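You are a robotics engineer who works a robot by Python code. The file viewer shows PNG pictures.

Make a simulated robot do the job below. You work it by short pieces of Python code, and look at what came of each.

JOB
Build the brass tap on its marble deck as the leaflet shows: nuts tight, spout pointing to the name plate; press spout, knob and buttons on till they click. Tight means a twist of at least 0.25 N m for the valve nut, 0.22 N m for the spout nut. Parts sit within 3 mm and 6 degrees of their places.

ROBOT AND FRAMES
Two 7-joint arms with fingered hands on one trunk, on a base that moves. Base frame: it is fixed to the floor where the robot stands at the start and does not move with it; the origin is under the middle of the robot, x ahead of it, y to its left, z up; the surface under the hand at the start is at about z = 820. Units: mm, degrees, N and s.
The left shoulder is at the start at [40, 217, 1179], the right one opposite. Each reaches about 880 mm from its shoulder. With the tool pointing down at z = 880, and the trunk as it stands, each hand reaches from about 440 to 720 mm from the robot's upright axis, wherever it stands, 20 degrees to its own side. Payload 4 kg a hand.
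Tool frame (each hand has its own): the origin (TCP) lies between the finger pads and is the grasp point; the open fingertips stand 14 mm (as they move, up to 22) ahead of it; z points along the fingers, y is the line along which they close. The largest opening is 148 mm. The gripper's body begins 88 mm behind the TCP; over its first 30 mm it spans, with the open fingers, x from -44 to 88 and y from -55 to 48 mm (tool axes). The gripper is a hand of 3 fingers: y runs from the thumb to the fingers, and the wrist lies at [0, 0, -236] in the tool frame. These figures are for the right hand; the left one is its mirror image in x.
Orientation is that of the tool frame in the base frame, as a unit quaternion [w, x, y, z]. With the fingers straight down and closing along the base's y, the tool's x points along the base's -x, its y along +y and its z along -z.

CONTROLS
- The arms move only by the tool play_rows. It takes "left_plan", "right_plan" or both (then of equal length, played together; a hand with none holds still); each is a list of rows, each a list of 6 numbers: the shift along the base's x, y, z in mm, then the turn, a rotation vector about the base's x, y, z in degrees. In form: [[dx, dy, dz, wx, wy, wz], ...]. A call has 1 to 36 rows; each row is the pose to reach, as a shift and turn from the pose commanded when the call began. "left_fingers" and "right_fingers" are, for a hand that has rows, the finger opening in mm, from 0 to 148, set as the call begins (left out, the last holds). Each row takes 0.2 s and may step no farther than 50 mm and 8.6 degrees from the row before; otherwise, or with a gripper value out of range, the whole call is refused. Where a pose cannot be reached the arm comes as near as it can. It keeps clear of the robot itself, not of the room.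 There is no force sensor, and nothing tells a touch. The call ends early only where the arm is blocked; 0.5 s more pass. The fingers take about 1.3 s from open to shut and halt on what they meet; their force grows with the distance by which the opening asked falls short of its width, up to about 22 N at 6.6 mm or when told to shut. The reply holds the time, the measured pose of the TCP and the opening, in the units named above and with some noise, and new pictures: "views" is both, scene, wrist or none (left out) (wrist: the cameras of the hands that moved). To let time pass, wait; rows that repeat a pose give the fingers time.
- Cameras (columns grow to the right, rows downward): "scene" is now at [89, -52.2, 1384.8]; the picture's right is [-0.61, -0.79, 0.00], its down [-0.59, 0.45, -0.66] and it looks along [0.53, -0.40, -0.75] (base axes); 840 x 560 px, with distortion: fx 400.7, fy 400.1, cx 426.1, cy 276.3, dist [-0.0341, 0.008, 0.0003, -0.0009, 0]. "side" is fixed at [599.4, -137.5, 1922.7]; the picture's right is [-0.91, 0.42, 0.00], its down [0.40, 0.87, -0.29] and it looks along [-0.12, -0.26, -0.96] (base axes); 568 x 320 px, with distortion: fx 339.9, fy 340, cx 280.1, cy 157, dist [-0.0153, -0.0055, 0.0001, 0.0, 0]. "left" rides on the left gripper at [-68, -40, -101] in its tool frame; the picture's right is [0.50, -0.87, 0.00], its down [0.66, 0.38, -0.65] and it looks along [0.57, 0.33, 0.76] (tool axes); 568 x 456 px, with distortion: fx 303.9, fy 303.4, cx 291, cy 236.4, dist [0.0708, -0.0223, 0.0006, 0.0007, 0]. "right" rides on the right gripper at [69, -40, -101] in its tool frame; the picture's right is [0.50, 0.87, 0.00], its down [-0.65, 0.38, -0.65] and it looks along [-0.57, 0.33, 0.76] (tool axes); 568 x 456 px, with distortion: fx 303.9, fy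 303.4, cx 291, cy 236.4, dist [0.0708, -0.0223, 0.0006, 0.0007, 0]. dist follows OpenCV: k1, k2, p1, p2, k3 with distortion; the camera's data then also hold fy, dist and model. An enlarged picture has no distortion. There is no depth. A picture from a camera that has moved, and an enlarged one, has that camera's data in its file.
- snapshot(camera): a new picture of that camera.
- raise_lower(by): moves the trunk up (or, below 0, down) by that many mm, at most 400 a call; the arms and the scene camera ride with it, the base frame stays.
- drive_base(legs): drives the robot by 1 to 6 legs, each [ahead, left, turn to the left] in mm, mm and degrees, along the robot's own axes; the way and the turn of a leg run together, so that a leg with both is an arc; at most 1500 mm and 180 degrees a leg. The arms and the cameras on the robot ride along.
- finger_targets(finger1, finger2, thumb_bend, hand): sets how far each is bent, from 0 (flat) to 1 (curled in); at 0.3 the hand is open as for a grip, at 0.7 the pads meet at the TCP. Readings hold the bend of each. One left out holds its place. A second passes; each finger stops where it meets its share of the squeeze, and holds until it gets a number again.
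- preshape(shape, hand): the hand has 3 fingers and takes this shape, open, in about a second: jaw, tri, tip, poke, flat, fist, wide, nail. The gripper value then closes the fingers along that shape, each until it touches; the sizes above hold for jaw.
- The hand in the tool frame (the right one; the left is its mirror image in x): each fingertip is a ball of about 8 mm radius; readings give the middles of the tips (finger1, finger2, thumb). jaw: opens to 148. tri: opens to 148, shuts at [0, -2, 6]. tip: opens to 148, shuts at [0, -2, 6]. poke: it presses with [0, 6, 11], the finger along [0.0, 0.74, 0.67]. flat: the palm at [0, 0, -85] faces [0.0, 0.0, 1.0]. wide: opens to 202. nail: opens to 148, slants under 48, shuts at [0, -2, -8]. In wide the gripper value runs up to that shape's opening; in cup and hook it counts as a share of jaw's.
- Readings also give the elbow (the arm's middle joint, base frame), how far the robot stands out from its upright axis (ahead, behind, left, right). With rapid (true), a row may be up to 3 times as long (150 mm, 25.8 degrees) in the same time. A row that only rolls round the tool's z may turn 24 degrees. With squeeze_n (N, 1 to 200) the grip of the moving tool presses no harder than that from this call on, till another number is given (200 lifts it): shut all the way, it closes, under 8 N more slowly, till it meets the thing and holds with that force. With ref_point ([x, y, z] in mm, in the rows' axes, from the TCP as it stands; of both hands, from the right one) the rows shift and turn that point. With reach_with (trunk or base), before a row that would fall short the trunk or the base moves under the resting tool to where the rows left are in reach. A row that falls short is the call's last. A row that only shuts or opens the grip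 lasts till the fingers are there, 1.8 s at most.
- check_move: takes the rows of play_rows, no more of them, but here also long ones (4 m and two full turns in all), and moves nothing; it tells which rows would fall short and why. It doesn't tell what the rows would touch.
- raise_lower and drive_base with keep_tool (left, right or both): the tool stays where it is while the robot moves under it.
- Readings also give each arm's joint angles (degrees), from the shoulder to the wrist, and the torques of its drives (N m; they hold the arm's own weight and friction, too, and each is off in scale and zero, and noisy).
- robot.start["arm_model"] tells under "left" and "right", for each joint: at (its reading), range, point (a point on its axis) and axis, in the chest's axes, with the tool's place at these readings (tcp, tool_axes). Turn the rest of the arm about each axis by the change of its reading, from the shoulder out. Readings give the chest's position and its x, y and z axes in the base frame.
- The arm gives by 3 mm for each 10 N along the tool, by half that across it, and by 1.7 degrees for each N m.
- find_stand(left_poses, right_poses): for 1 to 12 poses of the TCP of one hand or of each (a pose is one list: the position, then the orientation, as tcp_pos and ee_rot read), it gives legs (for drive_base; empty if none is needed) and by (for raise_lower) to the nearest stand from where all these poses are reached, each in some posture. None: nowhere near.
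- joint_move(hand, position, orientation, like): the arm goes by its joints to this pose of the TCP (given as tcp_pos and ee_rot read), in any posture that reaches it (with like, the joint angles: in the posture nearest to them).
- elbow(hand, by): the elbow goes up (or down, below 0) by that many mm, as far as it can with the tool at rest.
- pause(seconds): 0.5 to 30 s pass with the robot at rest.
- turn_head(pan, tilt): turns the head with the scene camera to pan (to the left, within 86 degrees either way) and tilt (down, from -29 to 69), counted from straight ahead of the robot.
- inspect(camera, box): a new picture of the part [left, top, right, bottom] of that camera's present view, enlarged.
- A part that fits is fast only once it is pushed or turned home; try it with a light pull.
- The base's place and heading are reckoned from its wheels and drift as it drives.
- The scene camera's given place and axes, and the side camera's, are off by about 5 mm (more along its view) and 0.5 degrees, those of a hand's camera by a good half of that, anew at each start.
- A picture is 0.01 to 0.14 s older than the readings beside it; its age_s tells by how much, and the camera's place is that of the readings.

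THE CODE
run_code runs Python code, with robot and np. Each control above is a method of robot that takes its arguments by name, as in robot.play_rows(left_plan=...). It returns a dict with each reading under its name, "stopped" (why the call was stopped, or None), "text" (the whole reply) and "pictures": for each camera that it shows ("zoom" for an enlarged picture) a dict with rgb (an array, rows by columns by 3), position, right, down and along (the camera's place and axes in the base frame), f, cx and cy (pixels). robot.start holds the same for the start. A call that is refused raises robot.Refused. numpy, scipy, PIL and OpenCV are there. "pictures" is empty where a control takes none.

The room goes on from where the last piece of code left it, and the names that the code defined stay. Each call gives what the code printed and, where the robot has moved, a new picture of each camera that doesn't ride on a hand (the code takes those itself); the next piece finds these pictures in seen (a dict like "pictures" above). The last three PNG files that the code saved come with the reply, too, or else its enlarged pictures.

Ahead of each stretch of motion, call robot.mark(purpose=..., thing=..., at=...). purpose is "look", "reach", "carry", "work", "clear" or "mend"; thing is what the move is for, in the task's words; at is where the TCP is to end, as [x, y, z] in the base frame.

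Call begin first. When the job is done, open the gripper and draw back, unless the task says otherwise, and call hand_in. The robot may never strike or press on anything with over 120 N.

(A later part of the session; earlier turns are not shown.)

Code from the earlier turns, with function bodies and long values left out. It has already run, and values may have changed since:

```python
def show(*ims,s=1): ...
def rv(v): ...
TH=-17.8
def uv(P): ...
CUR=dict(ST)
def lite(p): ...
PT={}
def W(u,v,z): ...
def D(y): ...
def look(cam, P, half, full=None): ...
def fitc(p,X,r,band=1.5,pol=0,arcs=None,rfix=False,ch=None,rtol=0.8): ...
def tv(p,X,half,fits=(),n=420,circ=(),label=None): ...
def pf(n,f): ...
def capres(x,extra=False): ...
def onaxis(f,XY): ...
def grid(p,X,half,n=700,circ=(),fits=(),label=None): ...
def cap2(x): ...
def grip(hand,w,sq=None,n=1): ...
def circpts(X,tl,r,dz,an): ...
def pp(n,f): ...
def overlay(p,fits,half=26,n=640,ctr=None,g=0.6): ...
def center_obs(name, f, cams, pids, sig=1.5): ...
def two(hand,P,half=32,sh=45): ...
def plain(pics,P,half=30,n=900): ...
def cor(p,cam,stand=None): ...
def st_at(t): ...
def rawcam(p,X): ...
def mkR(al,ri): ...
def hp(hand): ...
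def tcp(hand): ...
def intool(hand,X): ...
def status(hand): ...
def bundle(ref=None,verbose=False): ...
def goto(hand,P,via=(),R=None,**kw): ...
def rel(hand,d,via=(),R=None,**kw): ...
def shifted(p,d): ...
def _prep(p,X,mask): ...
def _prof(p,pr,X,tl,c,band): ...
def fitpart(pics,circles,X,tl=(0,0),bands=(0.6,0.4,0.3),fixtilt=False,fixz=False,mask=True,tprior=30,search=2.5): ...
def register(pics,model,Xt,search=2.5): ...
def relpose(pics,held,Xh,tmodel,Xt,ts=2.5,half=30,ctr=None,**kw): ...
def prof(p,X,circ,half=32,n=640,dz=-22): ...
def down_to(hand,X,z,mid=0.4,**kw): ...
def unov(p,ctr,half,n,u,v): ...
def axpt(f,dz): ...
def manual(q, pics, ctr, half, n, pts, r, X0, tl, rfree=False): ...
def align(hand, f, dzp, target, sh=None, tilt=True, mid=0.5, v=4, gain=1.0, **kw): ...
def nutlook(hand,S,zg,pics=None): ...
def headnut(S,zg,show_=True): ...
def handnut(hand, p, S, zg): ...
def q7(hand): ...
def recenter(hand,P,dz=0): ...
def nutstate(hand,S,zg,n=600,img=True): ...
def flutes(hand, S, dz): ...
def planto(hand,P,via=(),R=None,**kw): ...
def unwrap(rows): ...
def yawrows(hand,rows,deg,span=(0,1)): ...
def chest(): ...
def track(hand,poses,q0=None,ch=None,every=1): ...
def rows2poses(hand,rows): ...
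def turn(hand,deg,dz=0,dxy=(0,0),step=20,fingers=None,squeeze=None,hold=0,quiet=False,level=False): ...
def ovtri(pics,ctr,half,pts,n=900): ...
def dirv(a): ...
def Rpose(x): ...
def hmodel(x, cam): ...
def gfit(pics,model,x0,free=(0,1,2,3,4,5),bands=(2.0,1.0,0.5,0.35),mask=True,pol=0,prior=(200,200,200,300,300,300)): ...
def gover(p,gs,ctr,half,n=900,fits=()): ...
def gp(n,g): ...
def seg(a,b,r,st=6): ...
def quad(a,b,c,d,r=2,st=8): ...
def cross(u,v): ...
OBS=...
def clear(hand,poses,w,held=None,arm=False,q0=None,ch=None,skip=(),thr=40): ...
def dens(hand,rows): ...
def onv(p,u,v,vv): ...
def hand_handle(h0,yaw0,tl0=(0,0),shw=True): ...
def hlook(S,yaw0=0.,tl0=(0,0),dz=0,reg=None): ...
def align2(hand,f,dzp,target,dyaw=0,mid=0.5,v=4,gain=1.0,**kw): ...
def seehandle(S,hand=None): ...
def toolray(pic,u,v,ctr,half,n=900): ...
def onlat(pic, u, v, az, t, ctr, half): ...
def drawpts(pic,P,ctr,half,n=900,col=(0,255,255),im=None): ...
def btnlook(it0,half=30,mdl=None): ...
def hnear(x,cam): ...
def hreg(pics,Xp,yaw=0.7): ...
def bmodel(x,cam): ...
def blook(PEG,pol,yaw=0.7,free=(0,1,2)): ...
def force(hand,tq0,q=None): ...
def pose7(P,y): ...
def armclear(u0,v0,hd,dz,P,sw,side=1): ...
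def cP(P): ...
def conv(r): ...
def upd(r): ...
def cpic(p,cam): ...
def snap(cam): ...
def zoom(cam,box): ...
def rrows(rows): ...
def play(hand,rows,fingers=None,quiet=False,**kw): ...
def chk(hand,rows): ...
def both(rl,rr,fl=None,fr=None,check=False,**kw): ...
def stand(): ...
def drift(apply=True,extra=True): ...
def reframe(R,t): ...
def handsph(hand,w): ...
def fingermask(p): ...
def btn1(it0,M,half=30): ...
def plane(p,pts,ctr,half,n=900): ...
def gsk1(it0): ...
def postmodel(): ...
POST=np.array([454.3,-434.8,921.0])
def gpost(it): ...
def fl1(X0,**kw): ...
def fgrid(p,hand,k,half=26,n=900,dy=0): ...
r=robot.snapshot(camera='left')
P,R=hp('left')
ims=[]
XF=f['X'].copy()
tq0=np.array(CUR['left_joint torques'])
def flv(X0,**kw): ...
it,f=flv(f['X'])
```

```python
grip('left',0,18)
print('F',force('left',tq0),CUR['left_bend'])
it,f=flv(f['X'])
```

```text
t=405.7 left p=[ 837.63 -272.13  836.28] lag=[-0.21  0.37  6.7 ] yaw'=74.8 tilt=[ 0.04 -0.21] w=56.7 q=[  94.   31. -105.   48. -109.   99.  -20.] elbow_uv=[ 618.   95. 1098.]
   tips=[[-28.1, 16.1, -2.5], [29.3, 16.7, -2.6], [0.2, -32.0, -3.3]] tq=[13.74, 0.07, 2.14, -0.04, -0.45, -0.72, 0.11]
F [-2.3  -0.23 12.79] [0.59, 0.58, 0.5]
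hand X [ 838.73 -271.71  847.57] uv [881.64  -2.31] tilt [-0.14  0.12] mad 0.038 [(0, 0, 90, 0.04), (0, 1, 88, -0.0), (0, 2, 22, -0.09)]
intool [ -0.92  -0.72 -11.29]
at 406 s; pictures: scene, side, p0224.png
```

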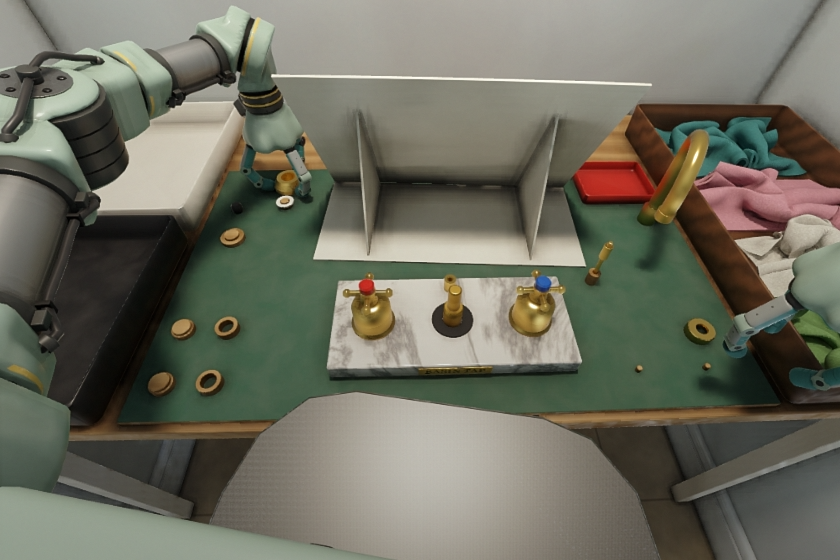

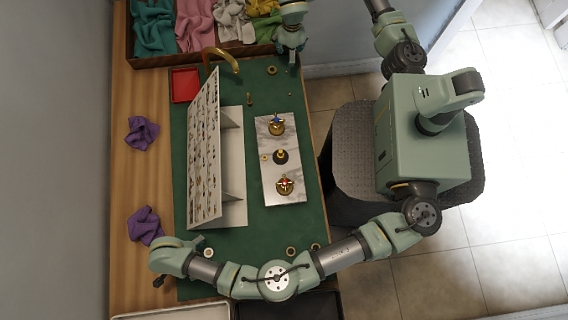

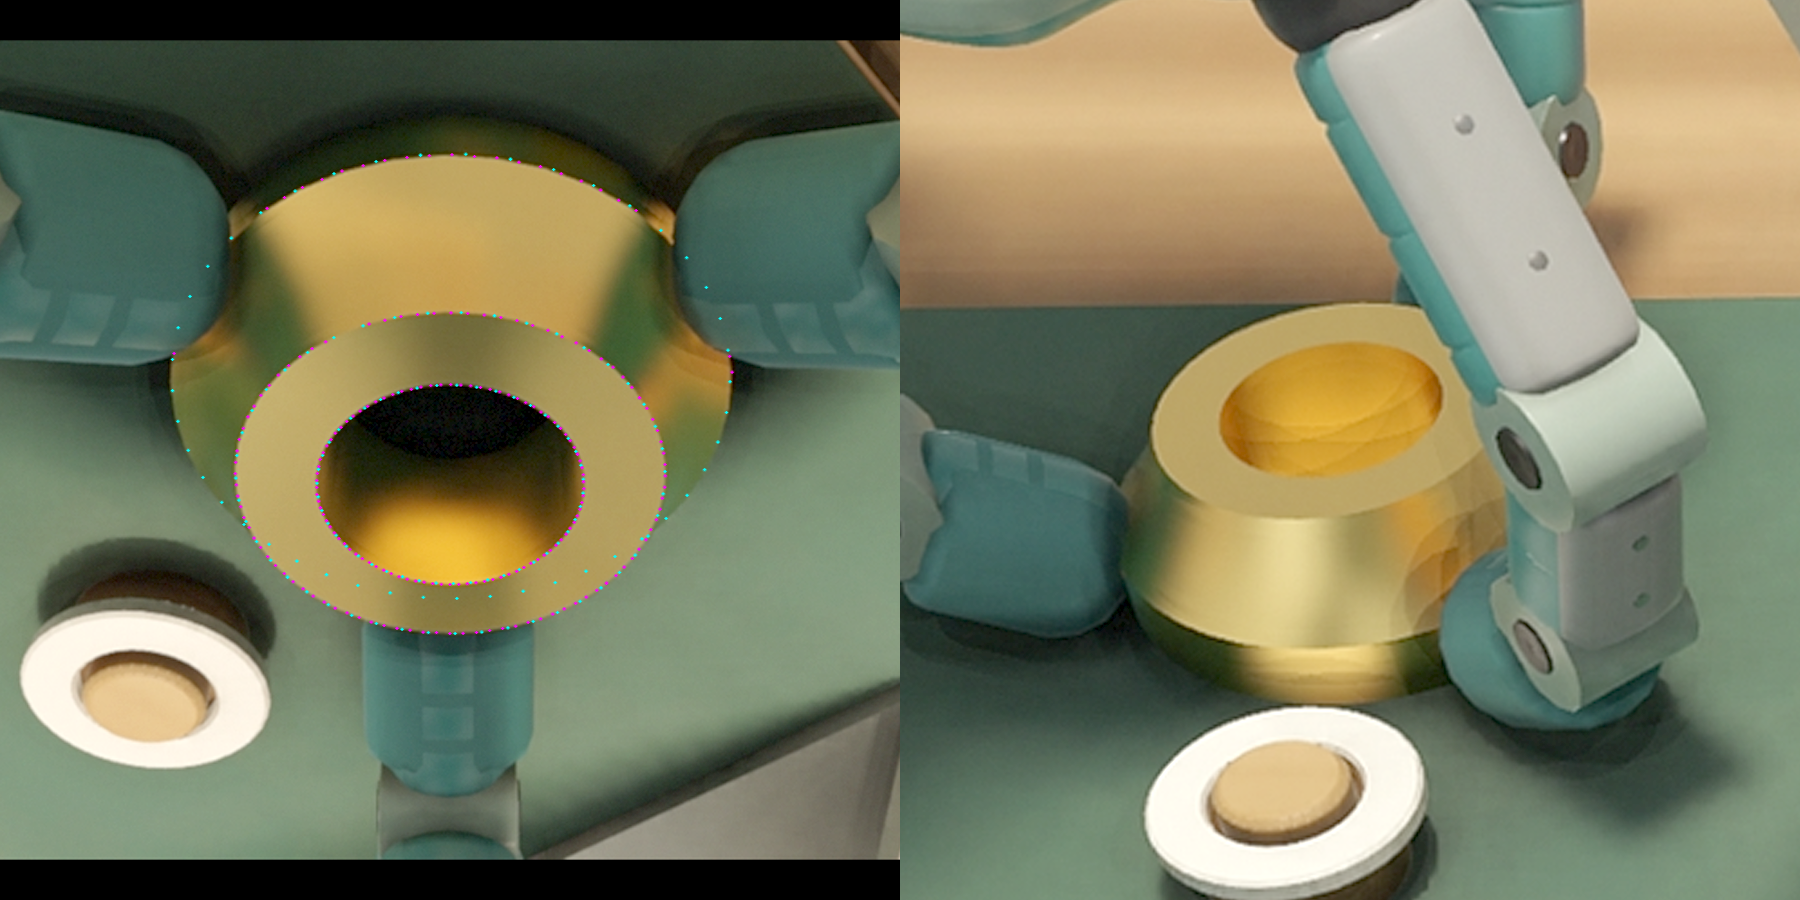

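```python
play('left',[[0,0,z,0,0,0] for z in (1.5,3,4.5,6,7,8,9,10,11,12)])
print('F',force('left',tq0),CUR['left_bend'])
it,f=flv(f['X']+[0,0,2],search=3)
```

```text
t=407.9 left p=[ 838.76 -269.73  841.13] lag=[-0.11  1.47 -1.2 ] yaw'=74.7 tilt=[-0.07  0.1 ] w=56.1 q=[  95.   31. -105.   49. -109.  100.  -20.] elbow_uv=[ 617.   96. 1107.]
   tips=[[-26.1, 13.8, -3.8], [26.9, 15.9, -2.3], [-0.1, -31.0, -2.6]] tq=[20.87, -0.74, 3.86, -1.3, -0.25, -0.37, 0.03]
F [-0.59 -0.94  1.19] [0.61, 0.59, 0.51]
hand X [ 840.49 -270.15  847.32] uv [882.84  -0.28] tilt [-0.04  0.08] mad 0.040 [(0, 0, 90, 0.04), (0, 1, 89, -0.0), (0, 2, 19, -0.05)]
intool [-0.6  -1.67 -6.2 ]
at 408 s; pictures: scene, side, p0225.png
```

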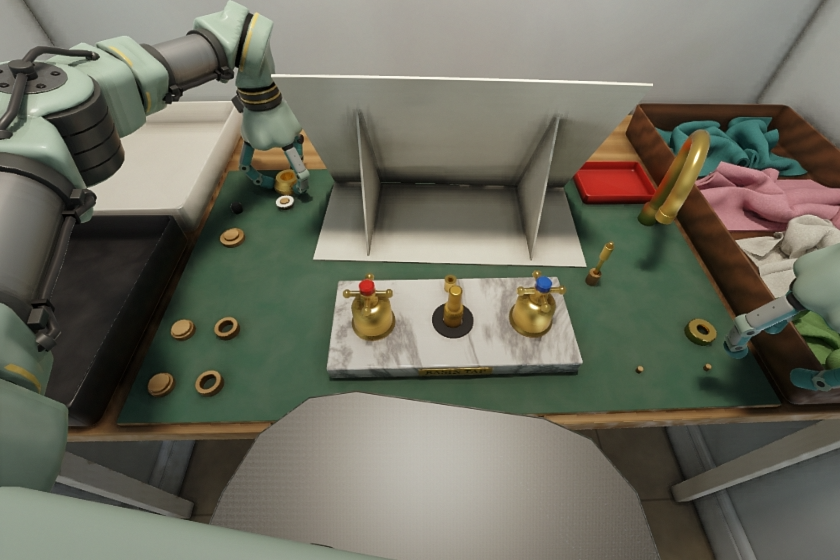

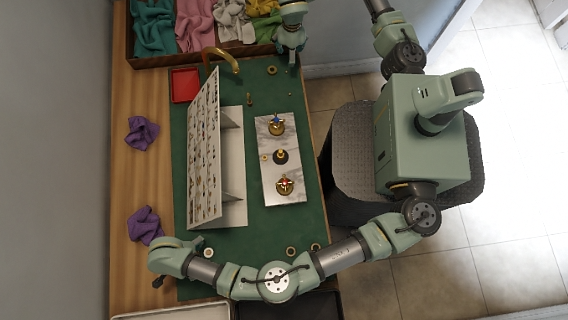

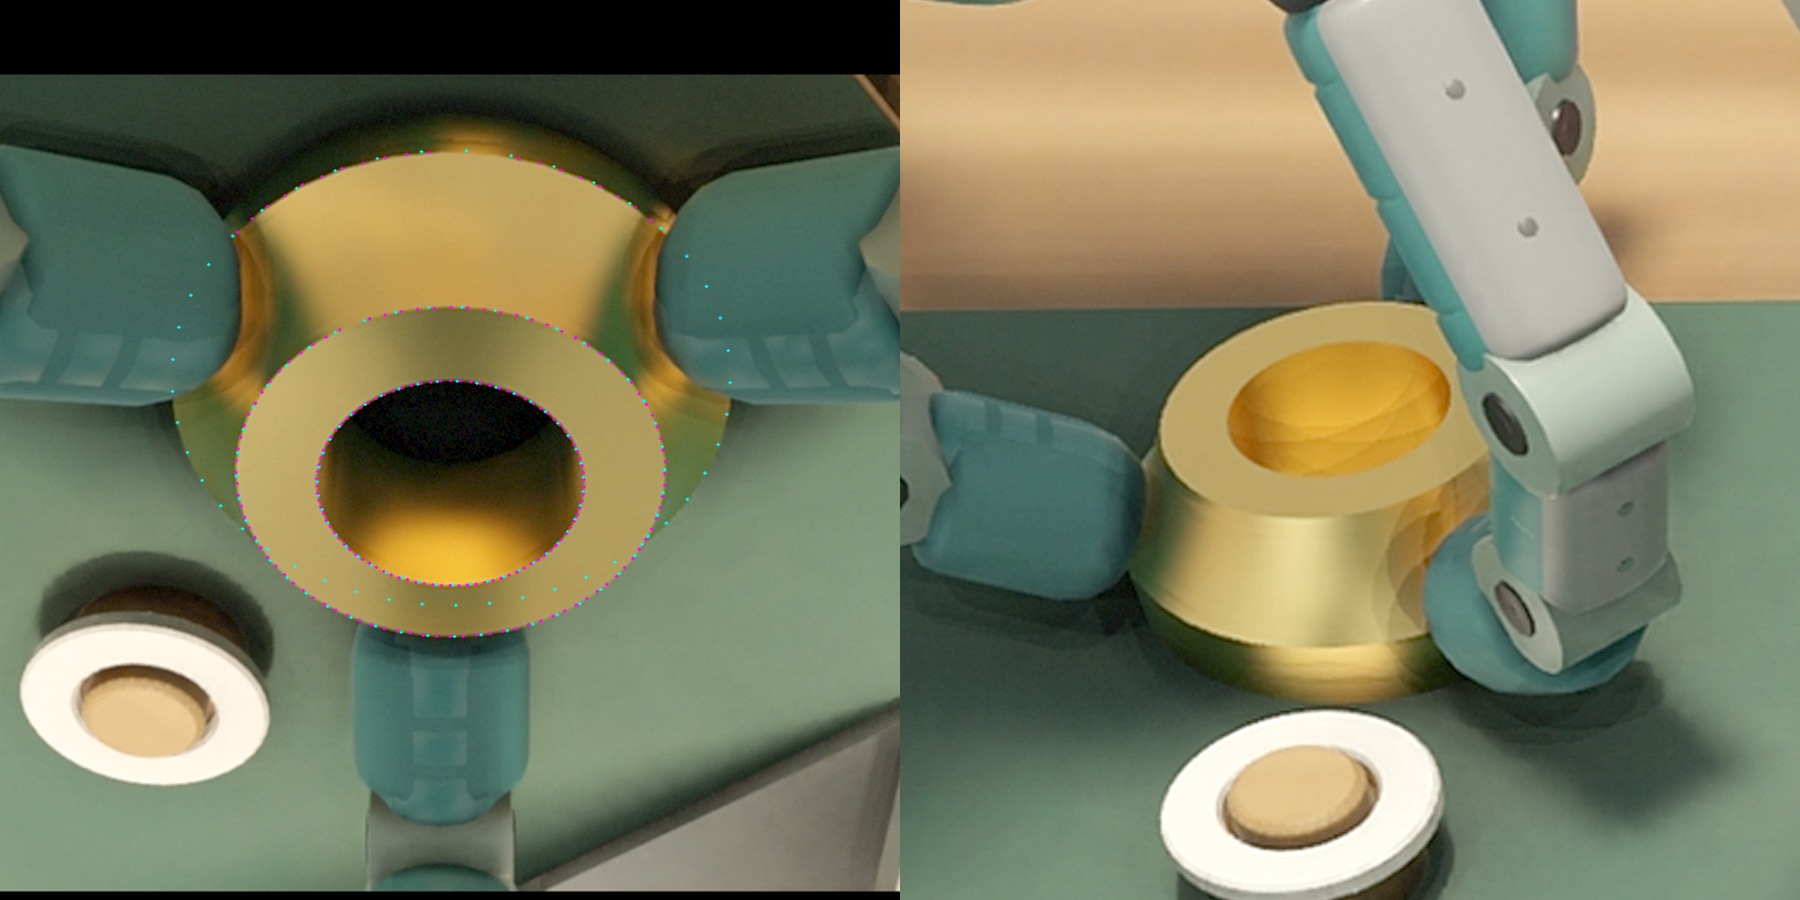

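```python
XF=f['X'].copy()
robot.mark(purpose='mend',thing='brass flange',at=[float(XF[0]),float(XF[1]),850.])
p=tcp('left');d=np.r_[(XF+W(0,18,0))[:2],884]-p
rel('left',d,via=[[0,0,26]],v=14,blend=8,fingers=66)
r=upd(robot.preshape(shape='flat',hand='left'));status('left');print(CUR['left_bend'],CUR['left_shape']);print(r['text'])
P,R=hp('left');c=P+[0,0,15]
show(np.hstack([overlay(cor(look('left',P-[0,0,15],70),'left'),[],ctr=P-[0,0,15],half=65,n=900),overlay(cor(look('scene',c,100),'scene'),[],ctr=c,half=85,n=900)]))
```

```text
t=409.5 left p=[ 844.54 -253.59  883.44] lag=[-1.21  1.93 -0.18] yaw'=74.8 tilt=[0.03 0.05] w=66.0 q=[  99.   32. -107.   48. -109.  104.  -24.] elbow_uv=[ 615.  100. 1131.]
   tips=[[-34.9, 19.7, 1.8], [34.8, 19.8, 2.4], [0.2, -40.5, 1.5]] tq=[21.77, -0.91, 4.6, -0.66, -0.12, -0.21, 0.01]
t=410.4 left p=[ 844.28 -253.88  883.24] lag=[-1.41  1.73 -0.48] yaw'=74.8 tilt=[0.01 0.09] w=0.0 q=[  99.   32. -107.   48. -109.  104.  -24.] elbow_uv=[ 615.  100. 1131.]
   tips=[[-15.7, 13.7, 15.1], [17.8, 10.4, 14.8], [0.0, 30.0, -7.0]] tq=[21.23, -1.6, 4.59, -1.33, -0.05, -0.2, 0.04]
[0.59, 0.59, 0.77] flat
time: 410.4
left_tcp_pos: [845.1, -254.8, 882.6]
left_ee_rot: [0.0, -0.477, 0.879, 0.002]
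left_width: 0.0
left_shape: flat
left_bend: [0.59, 0.59, 0.77]
left_fingertips: [[-15.7, 13.7, 15.1], [17.8, 10.4, 14.8], [0.0, 30.0, -7.0]]
left_joint angles: [99.2, 32.2, -106.9, 47.6, -109.1, 104.5, -24.3]
left_joint torques: [21.23, -1.6, 4.59, -1.33, -0.05, -0.2, 0.04]
left_elbow: [615.5, -93.4, 1131.4]
right_tcp_pos: [272.5, -745.1, 911.9]
right_ee_rot: [0.001, -0.334, 0.943, -0.001]
right_width: 52.5
right_shape: jaw
right_bend: [0.55, 0.55, 0.56]
right_fingertips: [[29.9, 17.7, 5.9], [-31.7, 16.0, 6.5], [0.0, -34.9, 6.3]]
right_joint angles: [100.3, 73.2, -89.1, 126.8, -121.8, 119.0, 37.0]
right_joint torques: [14.32, -2.46, 5.02, -1.17, -0.04, -0.04, -0.03]
right_elbow: [8.1, -840.4, 1112.6]
trunk travel left (down, up): [-256.0, 249.0]
robot x, y, heading: [112.8, -262.0, -27.6]
stands out: [709.0, 276.0, 456.0, 626.0]
chest position: [118.1, -266.5, 1086.8]
chest axes: [[0.885, -0.4655, -0.0044], [0.4655, 0.8851, 0.0005], [0.0036, -0.0025, 1.0]]
head pan, tilt: [8.1, 51.9]
at 410 s; pictures: scene, side, p0226.png
```

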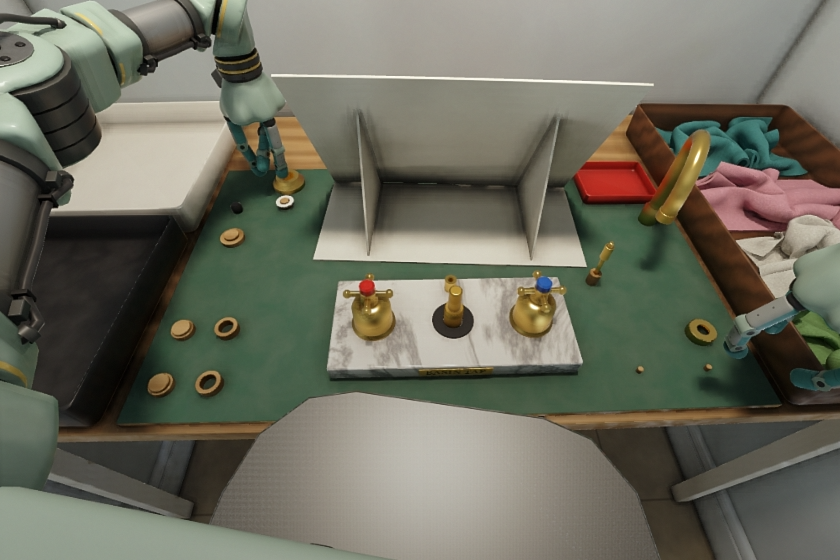

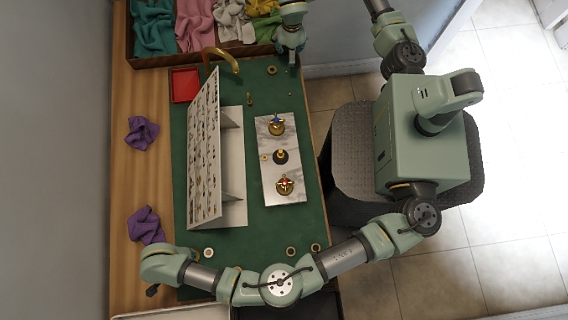

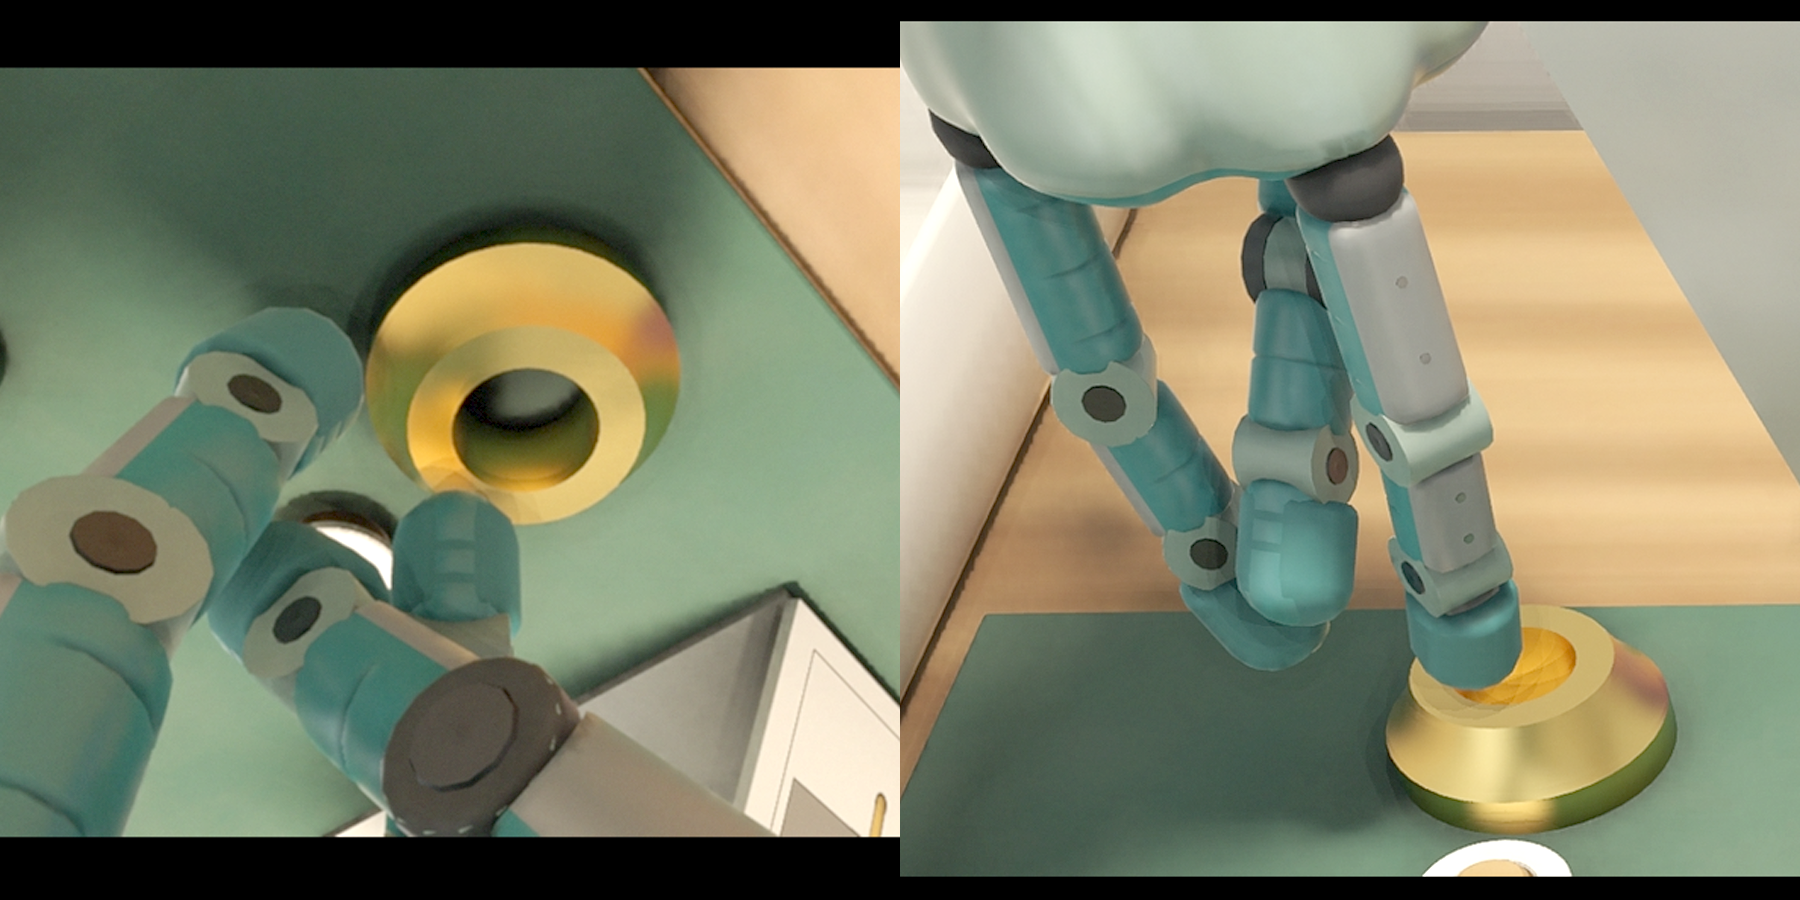

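```python
r=upd(robot.finger_targets(thumb_bend=0.40,hand='left'));status('left');print(CUR['left_bend'],CUR['left_shape'])
P,R=hp('left');c=P+[0,0,15]
show(np.hstack([overlay(cor(look('left',P-[0,0,15],85),'left'),[],ctr=P-[0,0,15],half=80,n=900),overlay(cor(look('scene',c,100),'scene'),[],ctr=c,half=85,n=900)]))
```

```text
t=411.8 left p=[ 844.38 -253.87  883.24] lag=[-1.31  1.73 -0.48] yaw'=74.8 tilt=[0.   0.09] w=3.6 q=[  99.   32. -107.   48. -109.  104.  -24.] elbow_uv=[ 615.  100. 1131.]
   tips=[[-12.6, 13.0, 15.1], [14.4, 7.7, 14.9], [0.2, 3.6, 6.1]] tq=[21.15, -1.31, 4.58, -1.21, -0.06, -0.26, 0.06]
[0.61, 0.6, 0.95] fingers
at 412 s; pictures: scene, side, p0227.png
```

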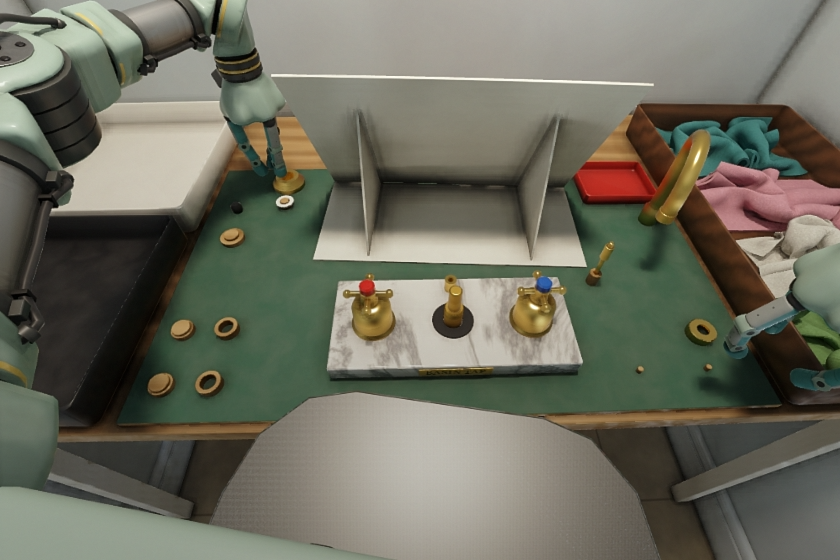

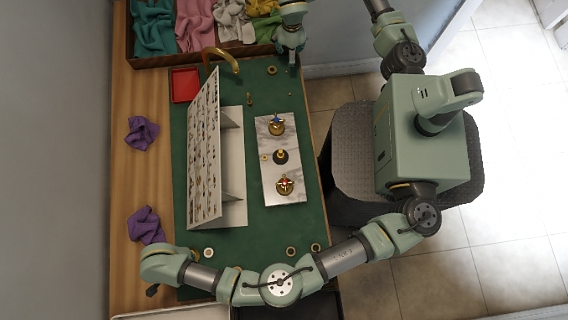

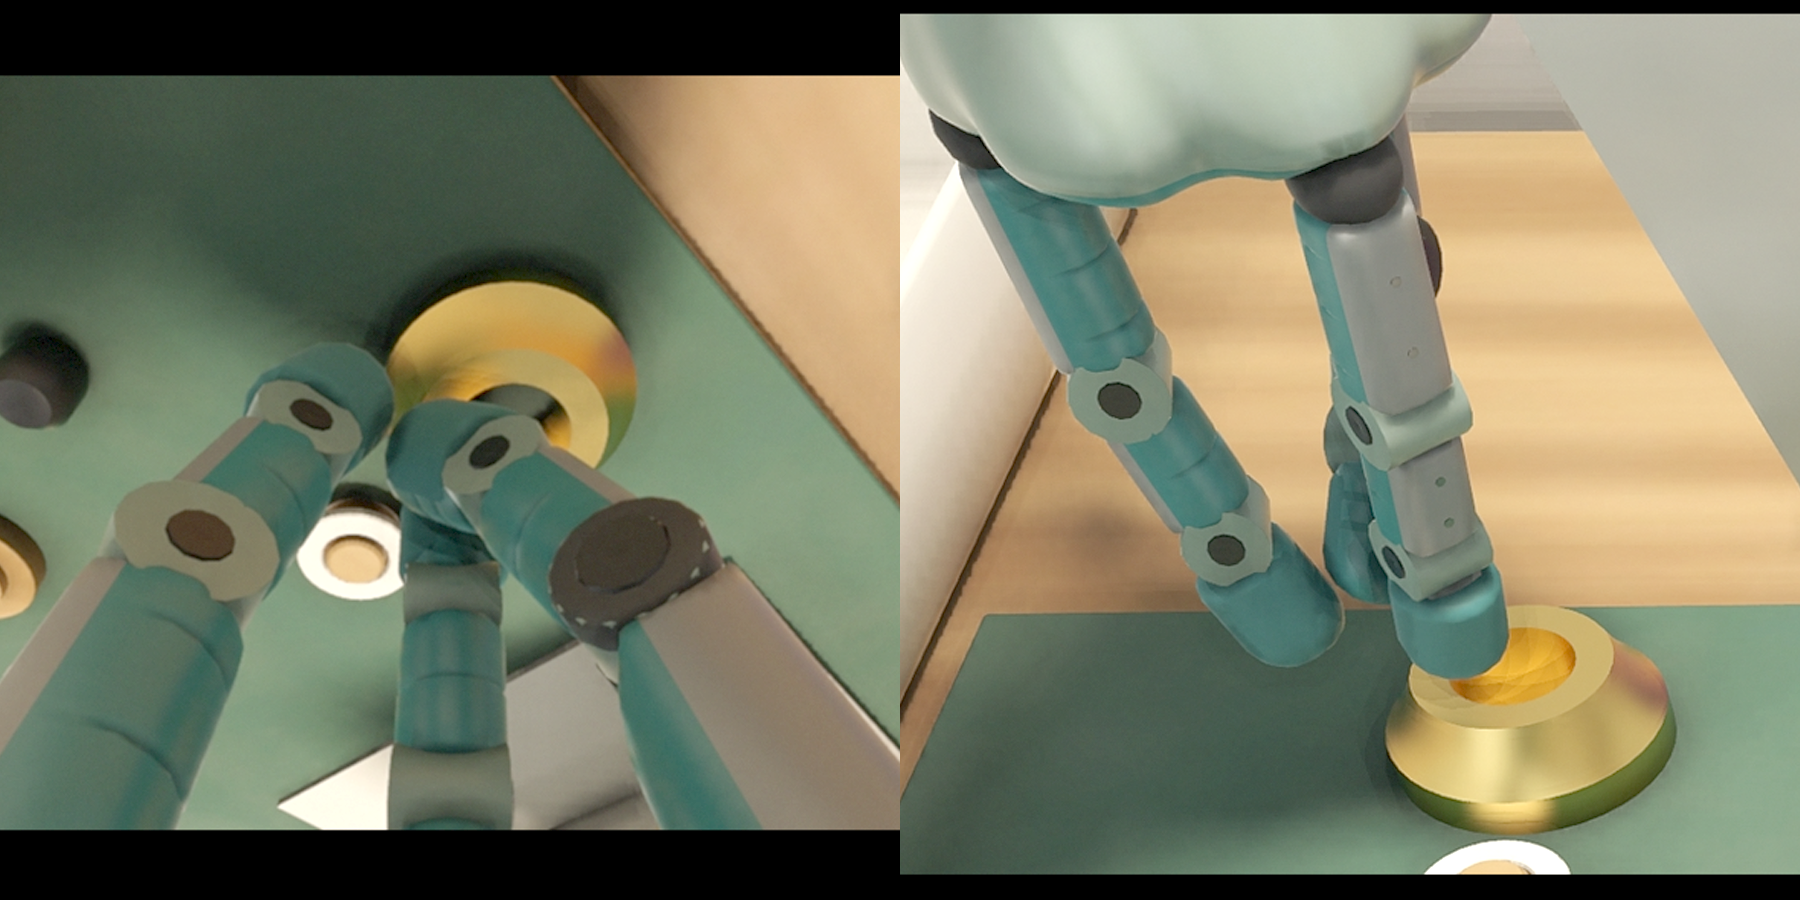

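```python
print(r['text'][:300])
r=upd(robot.finger_targets(thumb_bend=0.40,hand='left'));status('left');print(CUR['left_bend'],CUR['left_shape'])
P,R=hp('left');c=P+[0,0,15]
show(np.hstack([overlay(cor(look('left',P-[0,0,15],85),'left'),[],ctr=P-[0,0,15],half=80,n=900),overlay(cor(look('scene',c,100),'scene'),[],ctr=c,half=85,n=900)]))
```

```text
time: 411.8
left_tcp_pos: [845.2, -254.8, 882.6]
left_ee_rot: [0.0, -0.477, 0.879, 0.002]
left_width: 3.6
left_shape: fingers
left_bend: [0.61, 0.6, 0.95]
left_fingertips: [[-12.6, 13.0, 15.1], [14.4, 7.7, 14.9], [0.2, 3.6, 6.1]]
left_joint angles: [99.2, 32.2, -106.9, 47.5, -109.1, 104.5, -24.3]
le
t=413.2 left p=[ 844.38 -253.78  883.14] lag=[-1.31  1.73 -0.48] yaw'=74.8 tilt=[0.   0.09] w=32.1 q=[  99.   32. -107.   48. -109.  104.  -24.] elbow_uv=[ 615.  100. 1131.]
   tips=[[-12.6, 13.0, 15.1], [14.4, 7.7, 14.9], [-0.1, -32.0, 9.3]] tq=[21.36, -1.28, 4.69, -1.02, -0.07, -0.27, 0.09]
[0.61, 0.6, 0.6] fingers
at 413 s; pictures: scene, side, p0228.png
```

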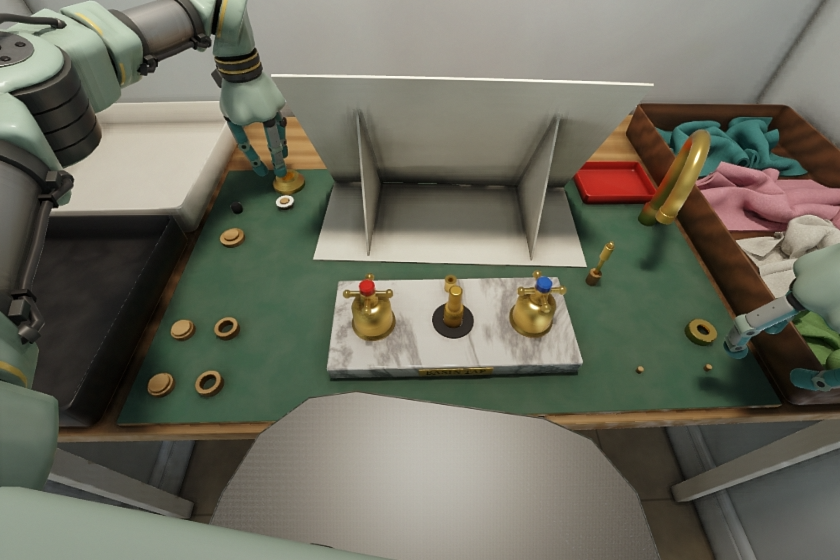

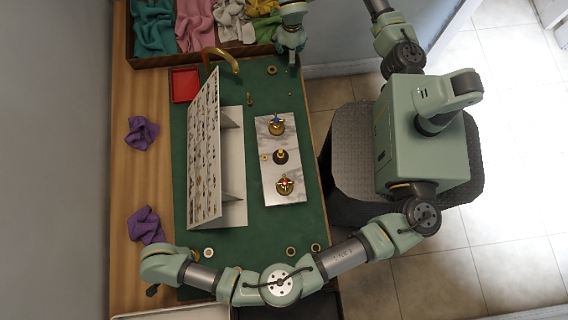

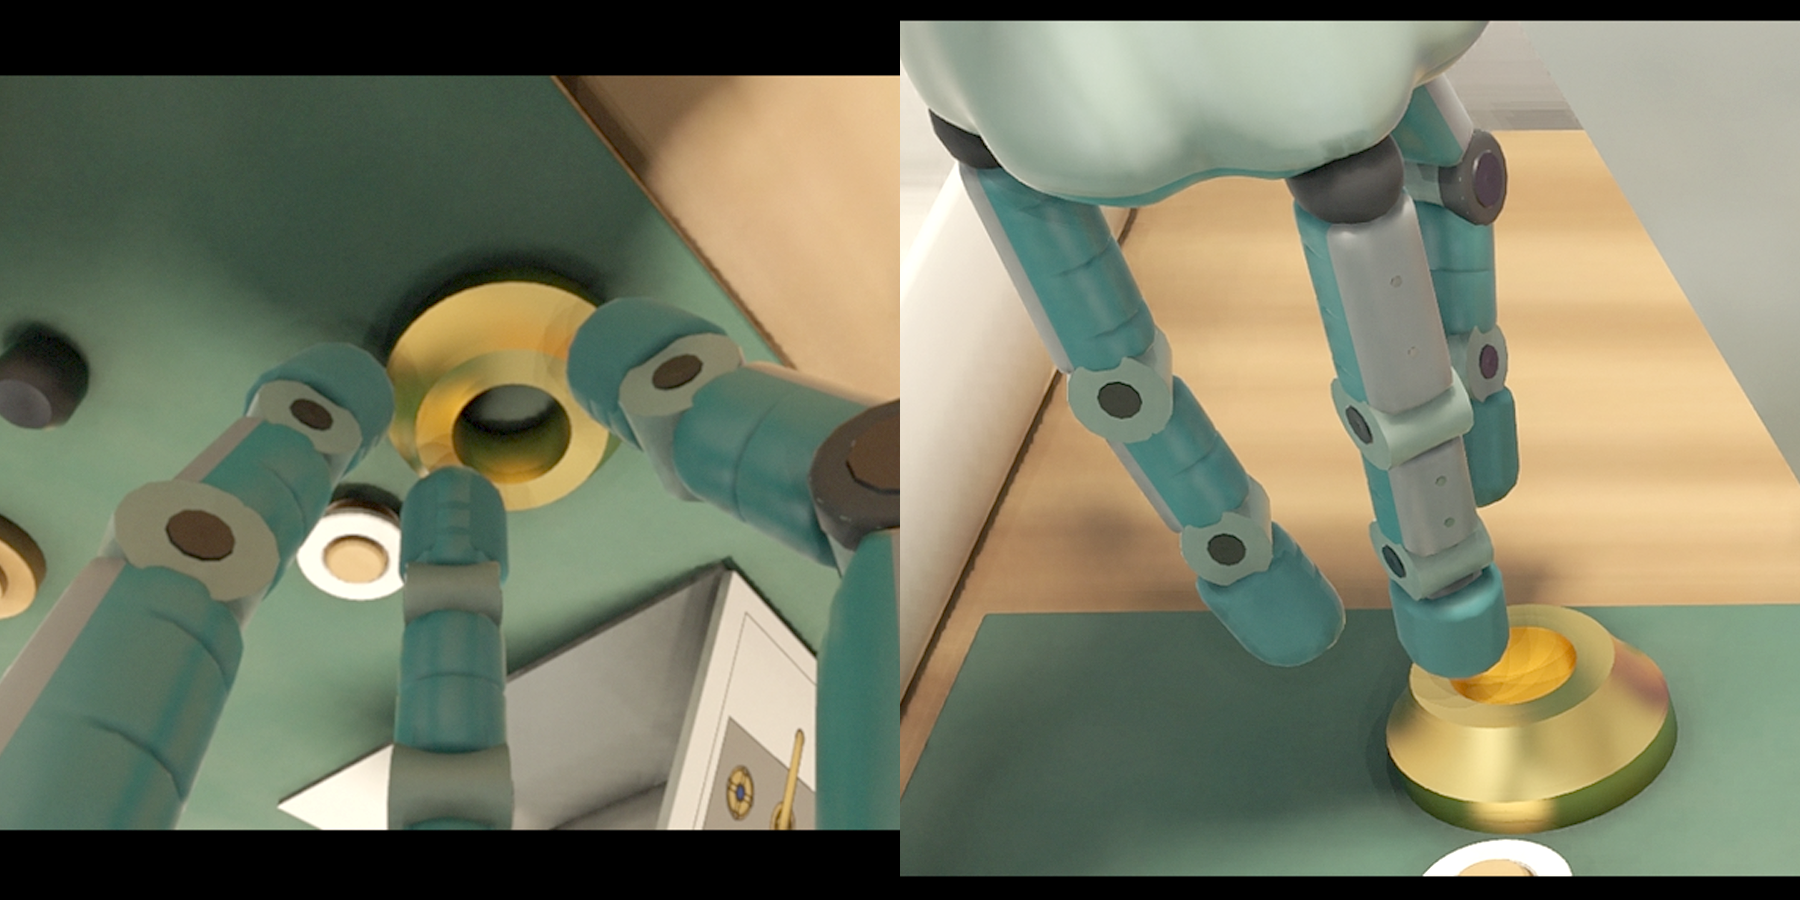

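```python
r=upd(robot.finger_targets(thumb_bend=0.40,hand='left'));status('left');print(CUR['left_bend'],CUR['left_shape'])
P,R=hp('left');c=P+[0,0,15]
show(np.hstack([overlay(cor(look('left',P-[0,0,15],95),'left'),[],ctr=P-[0,0,15],half=90,n=900),overlay(cor(look('scene',c,100),'scene'),[],ctr=c,half=85,n=900)]))
```

```text
t=414.4 left p=[ 844.38 -253.88  883.14] lag=[-1.31  1.73 -0.48] yaw'=74.8 tilt=[0.01 0.09] w=61.5 q=[  99.   32. -107.   48. -109.  104.  -24.] elbow_uv=[ 615.  100. 1131.]
   tips=[[-12.6, 13.0, 15.1], [14.4, 7.7, 14.9], [-0.3, -62.2, 6.6]] tq=[21.63, -1.19, 4.77, -1.06, -0.07, -0.29, 0.05]
[0.61, 0.6, 0.42] fingers
at 414 s; pictures: scene, side, p0229.png
```

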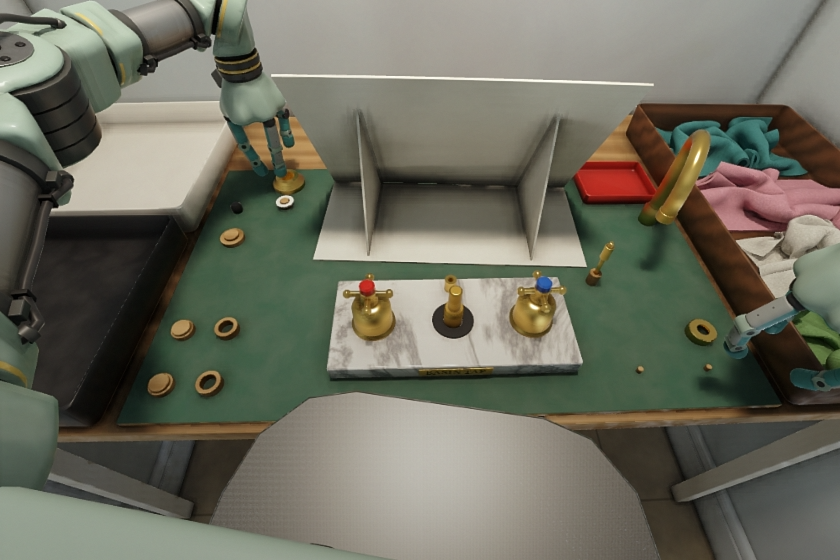

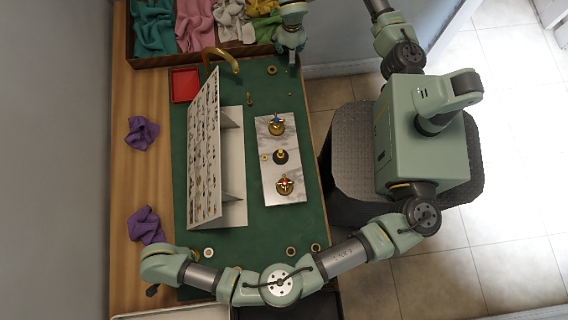

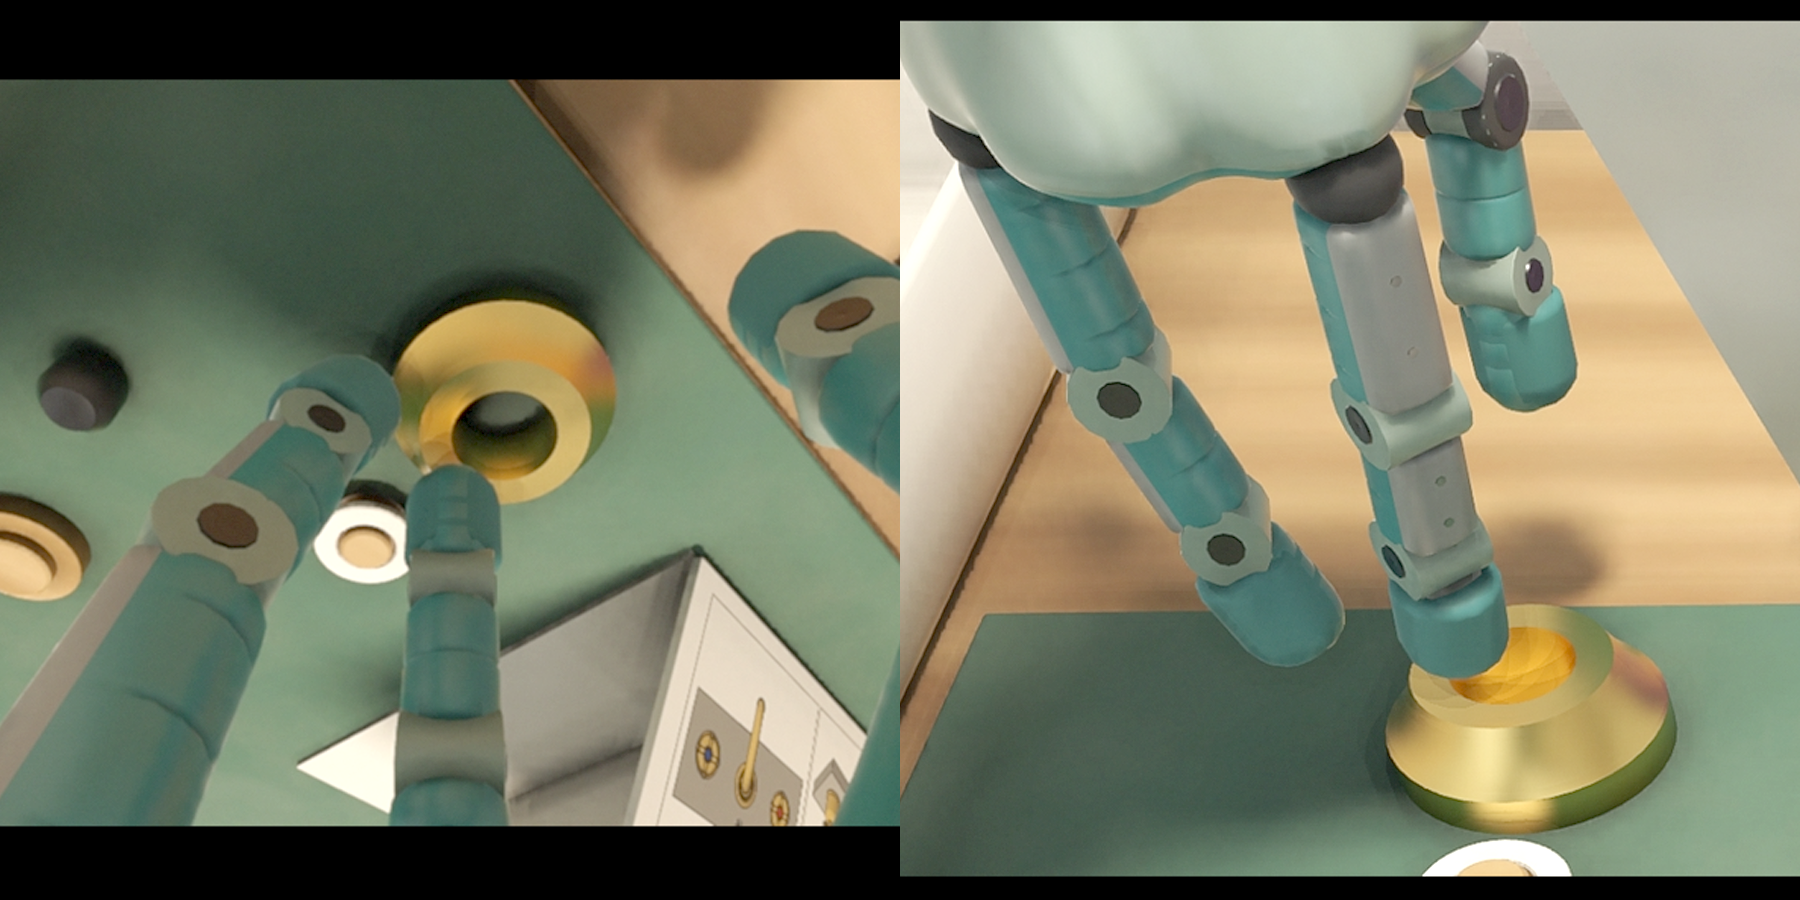

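```python
_handsph0=globals().get('_handsph0',handsph)
def handsph(hand,w):
    if CUR[hand+'_shape']!='fingers': return _handsph0(hand,w)
    sx=-1 if hand=='left' else 1;S=[seg((0,0,-135),(0,0,-236),52,15),[[sx*68,-40,-105,24]],[[sx*50,-29,-135,15]],[[sx*80,-47,-120,14]]]
    T=np.array(CUR[hand+'_fingertips']);z=np.array([0,0,1.])
    for k,t in enumerate(T):
        r=np.linalg.norm(t[:2]);e=np.r_[t[:2]/r,0]
        pts=[e*(r+3)+z*15.5,e*(r+10)-z*8,e*(r+17)-z*38,e*41-z*88] if k<2 else [e*(w+2)+z*8,e*(w+11)-z*14,e*(w+16)-z*45,e*41-z*88]
        S+=[seg(pts[i],pts[i+1],10.5,8) for i in range(3)]
    return np.concatenate(S)
OBS['white']=np.array([[*uv(PT['white'])[:2]+[1,0],z_,15.5] for z_ in (825,)]+[[*(uv(PT['white'])[:2]+[1,0]+13.5*np.array([np.cos(a_),np.sin(a_)])),837,2] for a_ in np.arange(0,6.28,0.3)])
OBS['knob']=np.array([[*uv(PT['knob'])[:2],834,10.]])
def Rt(yaw,b=6.8): return D(yaw)@rv(np.radians([-b,0,0]))
cf=np.array([-4.5,-23.5,13.5])   # flange axis point at foot-top level, in tool
for yw in (15,25,35):
    R=Rt(yw);P=np.r_[XF[:2],834.3]-R@cf;print(yw,uv(P),end=' ');b=clear('left',[(P+[0,0,z],R) for z in (0,15,30)],63,arm=True,thr=50)
rows=planto('left',np.r_[XF[:2],834.3]-Rt(25)@cf,R=Rt(25));chk('left',rows)
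for yw in (-90,-60,-30,0,30,60,90):
    R=Rt(yw);P=np.r_[POST[:2],863]-R@cf;print(yw,end=' ');b=clear('left',[(P+[0,0,z],R) for z in range(0,70,6)],63,thr=30,skip=('deck',))
```

```text
15 [872.87  19.55 850.49] {'leaflet': (20.7, 0, [893, -53, 856]), 'white': (14.9, 0, [852, 25, 842]), 'knob': (43.8, 0, [852, 25, 842])}
25 [869.58  17.51 850.49] {'leaflet': (27.4, 0, [902, -50, 856]), 'white': (8.2, 0, [848, 20, 842]), 'knob': (46.0, 0, [850, 20, 836])}
35 [866.69  14.94 850.49] {'leaflet': (34.4, 0, [908, -43, 849]), 'white': (2.1, 0, [845, 13, 842]), 'knob': (47.7, 0, [869, 37, 837])}
9 every row is in reach
-90 {'post': (19.7, 8, [598, -254, 913]), 'guide': (-1.7, 0, [604, -285, 866])}
-60 {'valveL': (16.5, 0, [577, -229, 919]), 'post': (20.2, 8, [583, -240, 913]), 'guide': (-1.4, 0, [605, -265, 872])}
-30 {'valveL': (17.7, 0, [553, -230, 919]), 'post': (20.5, 1, [563, -236, 871]), 'guide': (18.8, 0, [595, -247, 872]), 'valveR': (28.4, 0, [531, -327, 915])}
0 {'valveL': (22.2, 4, [581, -234, 914]), 'post': (20.6, 3, [544, -242, 883]), 'valveR': (0.8, 0, [561, -337, 915])}
30 {'valveL': (14.2, 0, [562, -229, 920]), 'post': (20.5, 8, [530, -258, 913]), 'valveR': (18.8, 0, [593, -331, 915])}
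60 {'post': (20.1, 8, [526, -277, 913]), 'guide': (11.3, 0, [603, -302, 870])}
90 {'post': (19.6, 8, [533, -297, 913]), 'guide': (-10.5, 0, [611, -279, 870])}
at 414 s; pictures: scene, side
```

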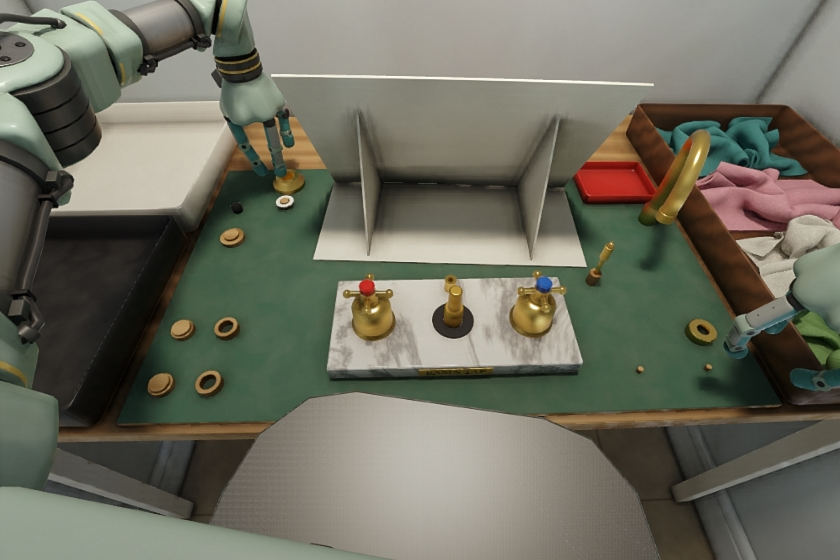

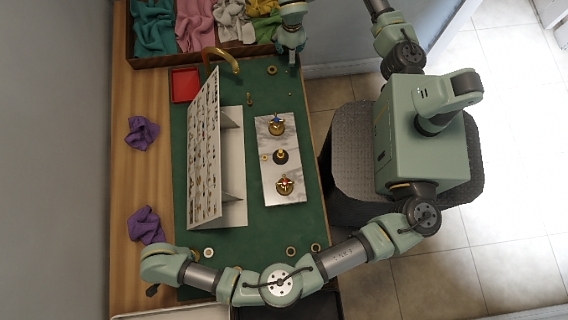

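```python
Rg=Rt(18);P=np.r_[XF[:2],834.3]-Rg@cf
rows=planto('left',P+[0,0,14],via=[P+[0,0,33]],R=Rg,v=10,w=7,blend=6,rspan=(0,0.42))
b=clear('left',rows2poses('left',rows),63,arm=True,thr=40)
rows=np.r_[planto('left',P+[0,0,33],R=Rg,v=10,w=8)]
rows=np.r_[rows,[np.r_[rows[-1,:2],rows[-1,2]-z,rows[-1,3:]] for z in (5,11,16,19)]]
b=clear('left',rows2poses('left',rows),63,arm=True,thr=40)
play('left',rows)
it,f=flv(XF,fixtilt=True)
def tipsrel(f):
    P,R=hp('left');T=np.array(CUR['left_fingertips'])@R.T+P-f['X'];print('tip R',np.linalg.norm(T[:,:2],axis=1).round(1),'az',(np.degrees(np.arctan2(T[:,1],T[:,0]))-TH).round(),'height over foot bottom',(T[:,2]+20).round(1))
tipsrel(f)
```

```text
{'leaflet': (26.5, 21, [896, -53, 869]), 'white': (17.3, 21, [853, 24, 850])}
{'leaflet': (26.5, 13, [896, -53, 869]), 'white': (17.3, 13, [853, 24, 850])}
t=417.7 left p=[ 836.3  -245.55  865.67] lag=[-0.04  2.2  -1.4 ] yaw'=17.8 tilt=[0.25 6.62] w=62.9 q=[ 100.   30. -114.   50. -108.  104.  -78.] elbow_uv=[ 617.   94. 1132.]
   tips=[[-12.6, 13.0, 15.1], [14.4, 7.7, 14.9], [-0.4, -64.2, 5.9]] tq=[21.1, -1.61, 4.7, -1.65, -0.04, -0.33, 0.05]
hand X [ 840.28 -269.58  848.  ] uv [882.47   0.2 ] tilt [0. 0.] mad 0.036 [(0, 0, 86, -0.01), (0, 1, 89, -0.0), (0, 2, 40, 0.03)]
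intool [ -3.89 -25.92  14.79]
tip R [39.7 38.1 39.2] az [ 95. 137. -77.] height over foot bottom [24.2 23.7 24.4]
at 418 s; pictures: scene, side, p0230.png
```

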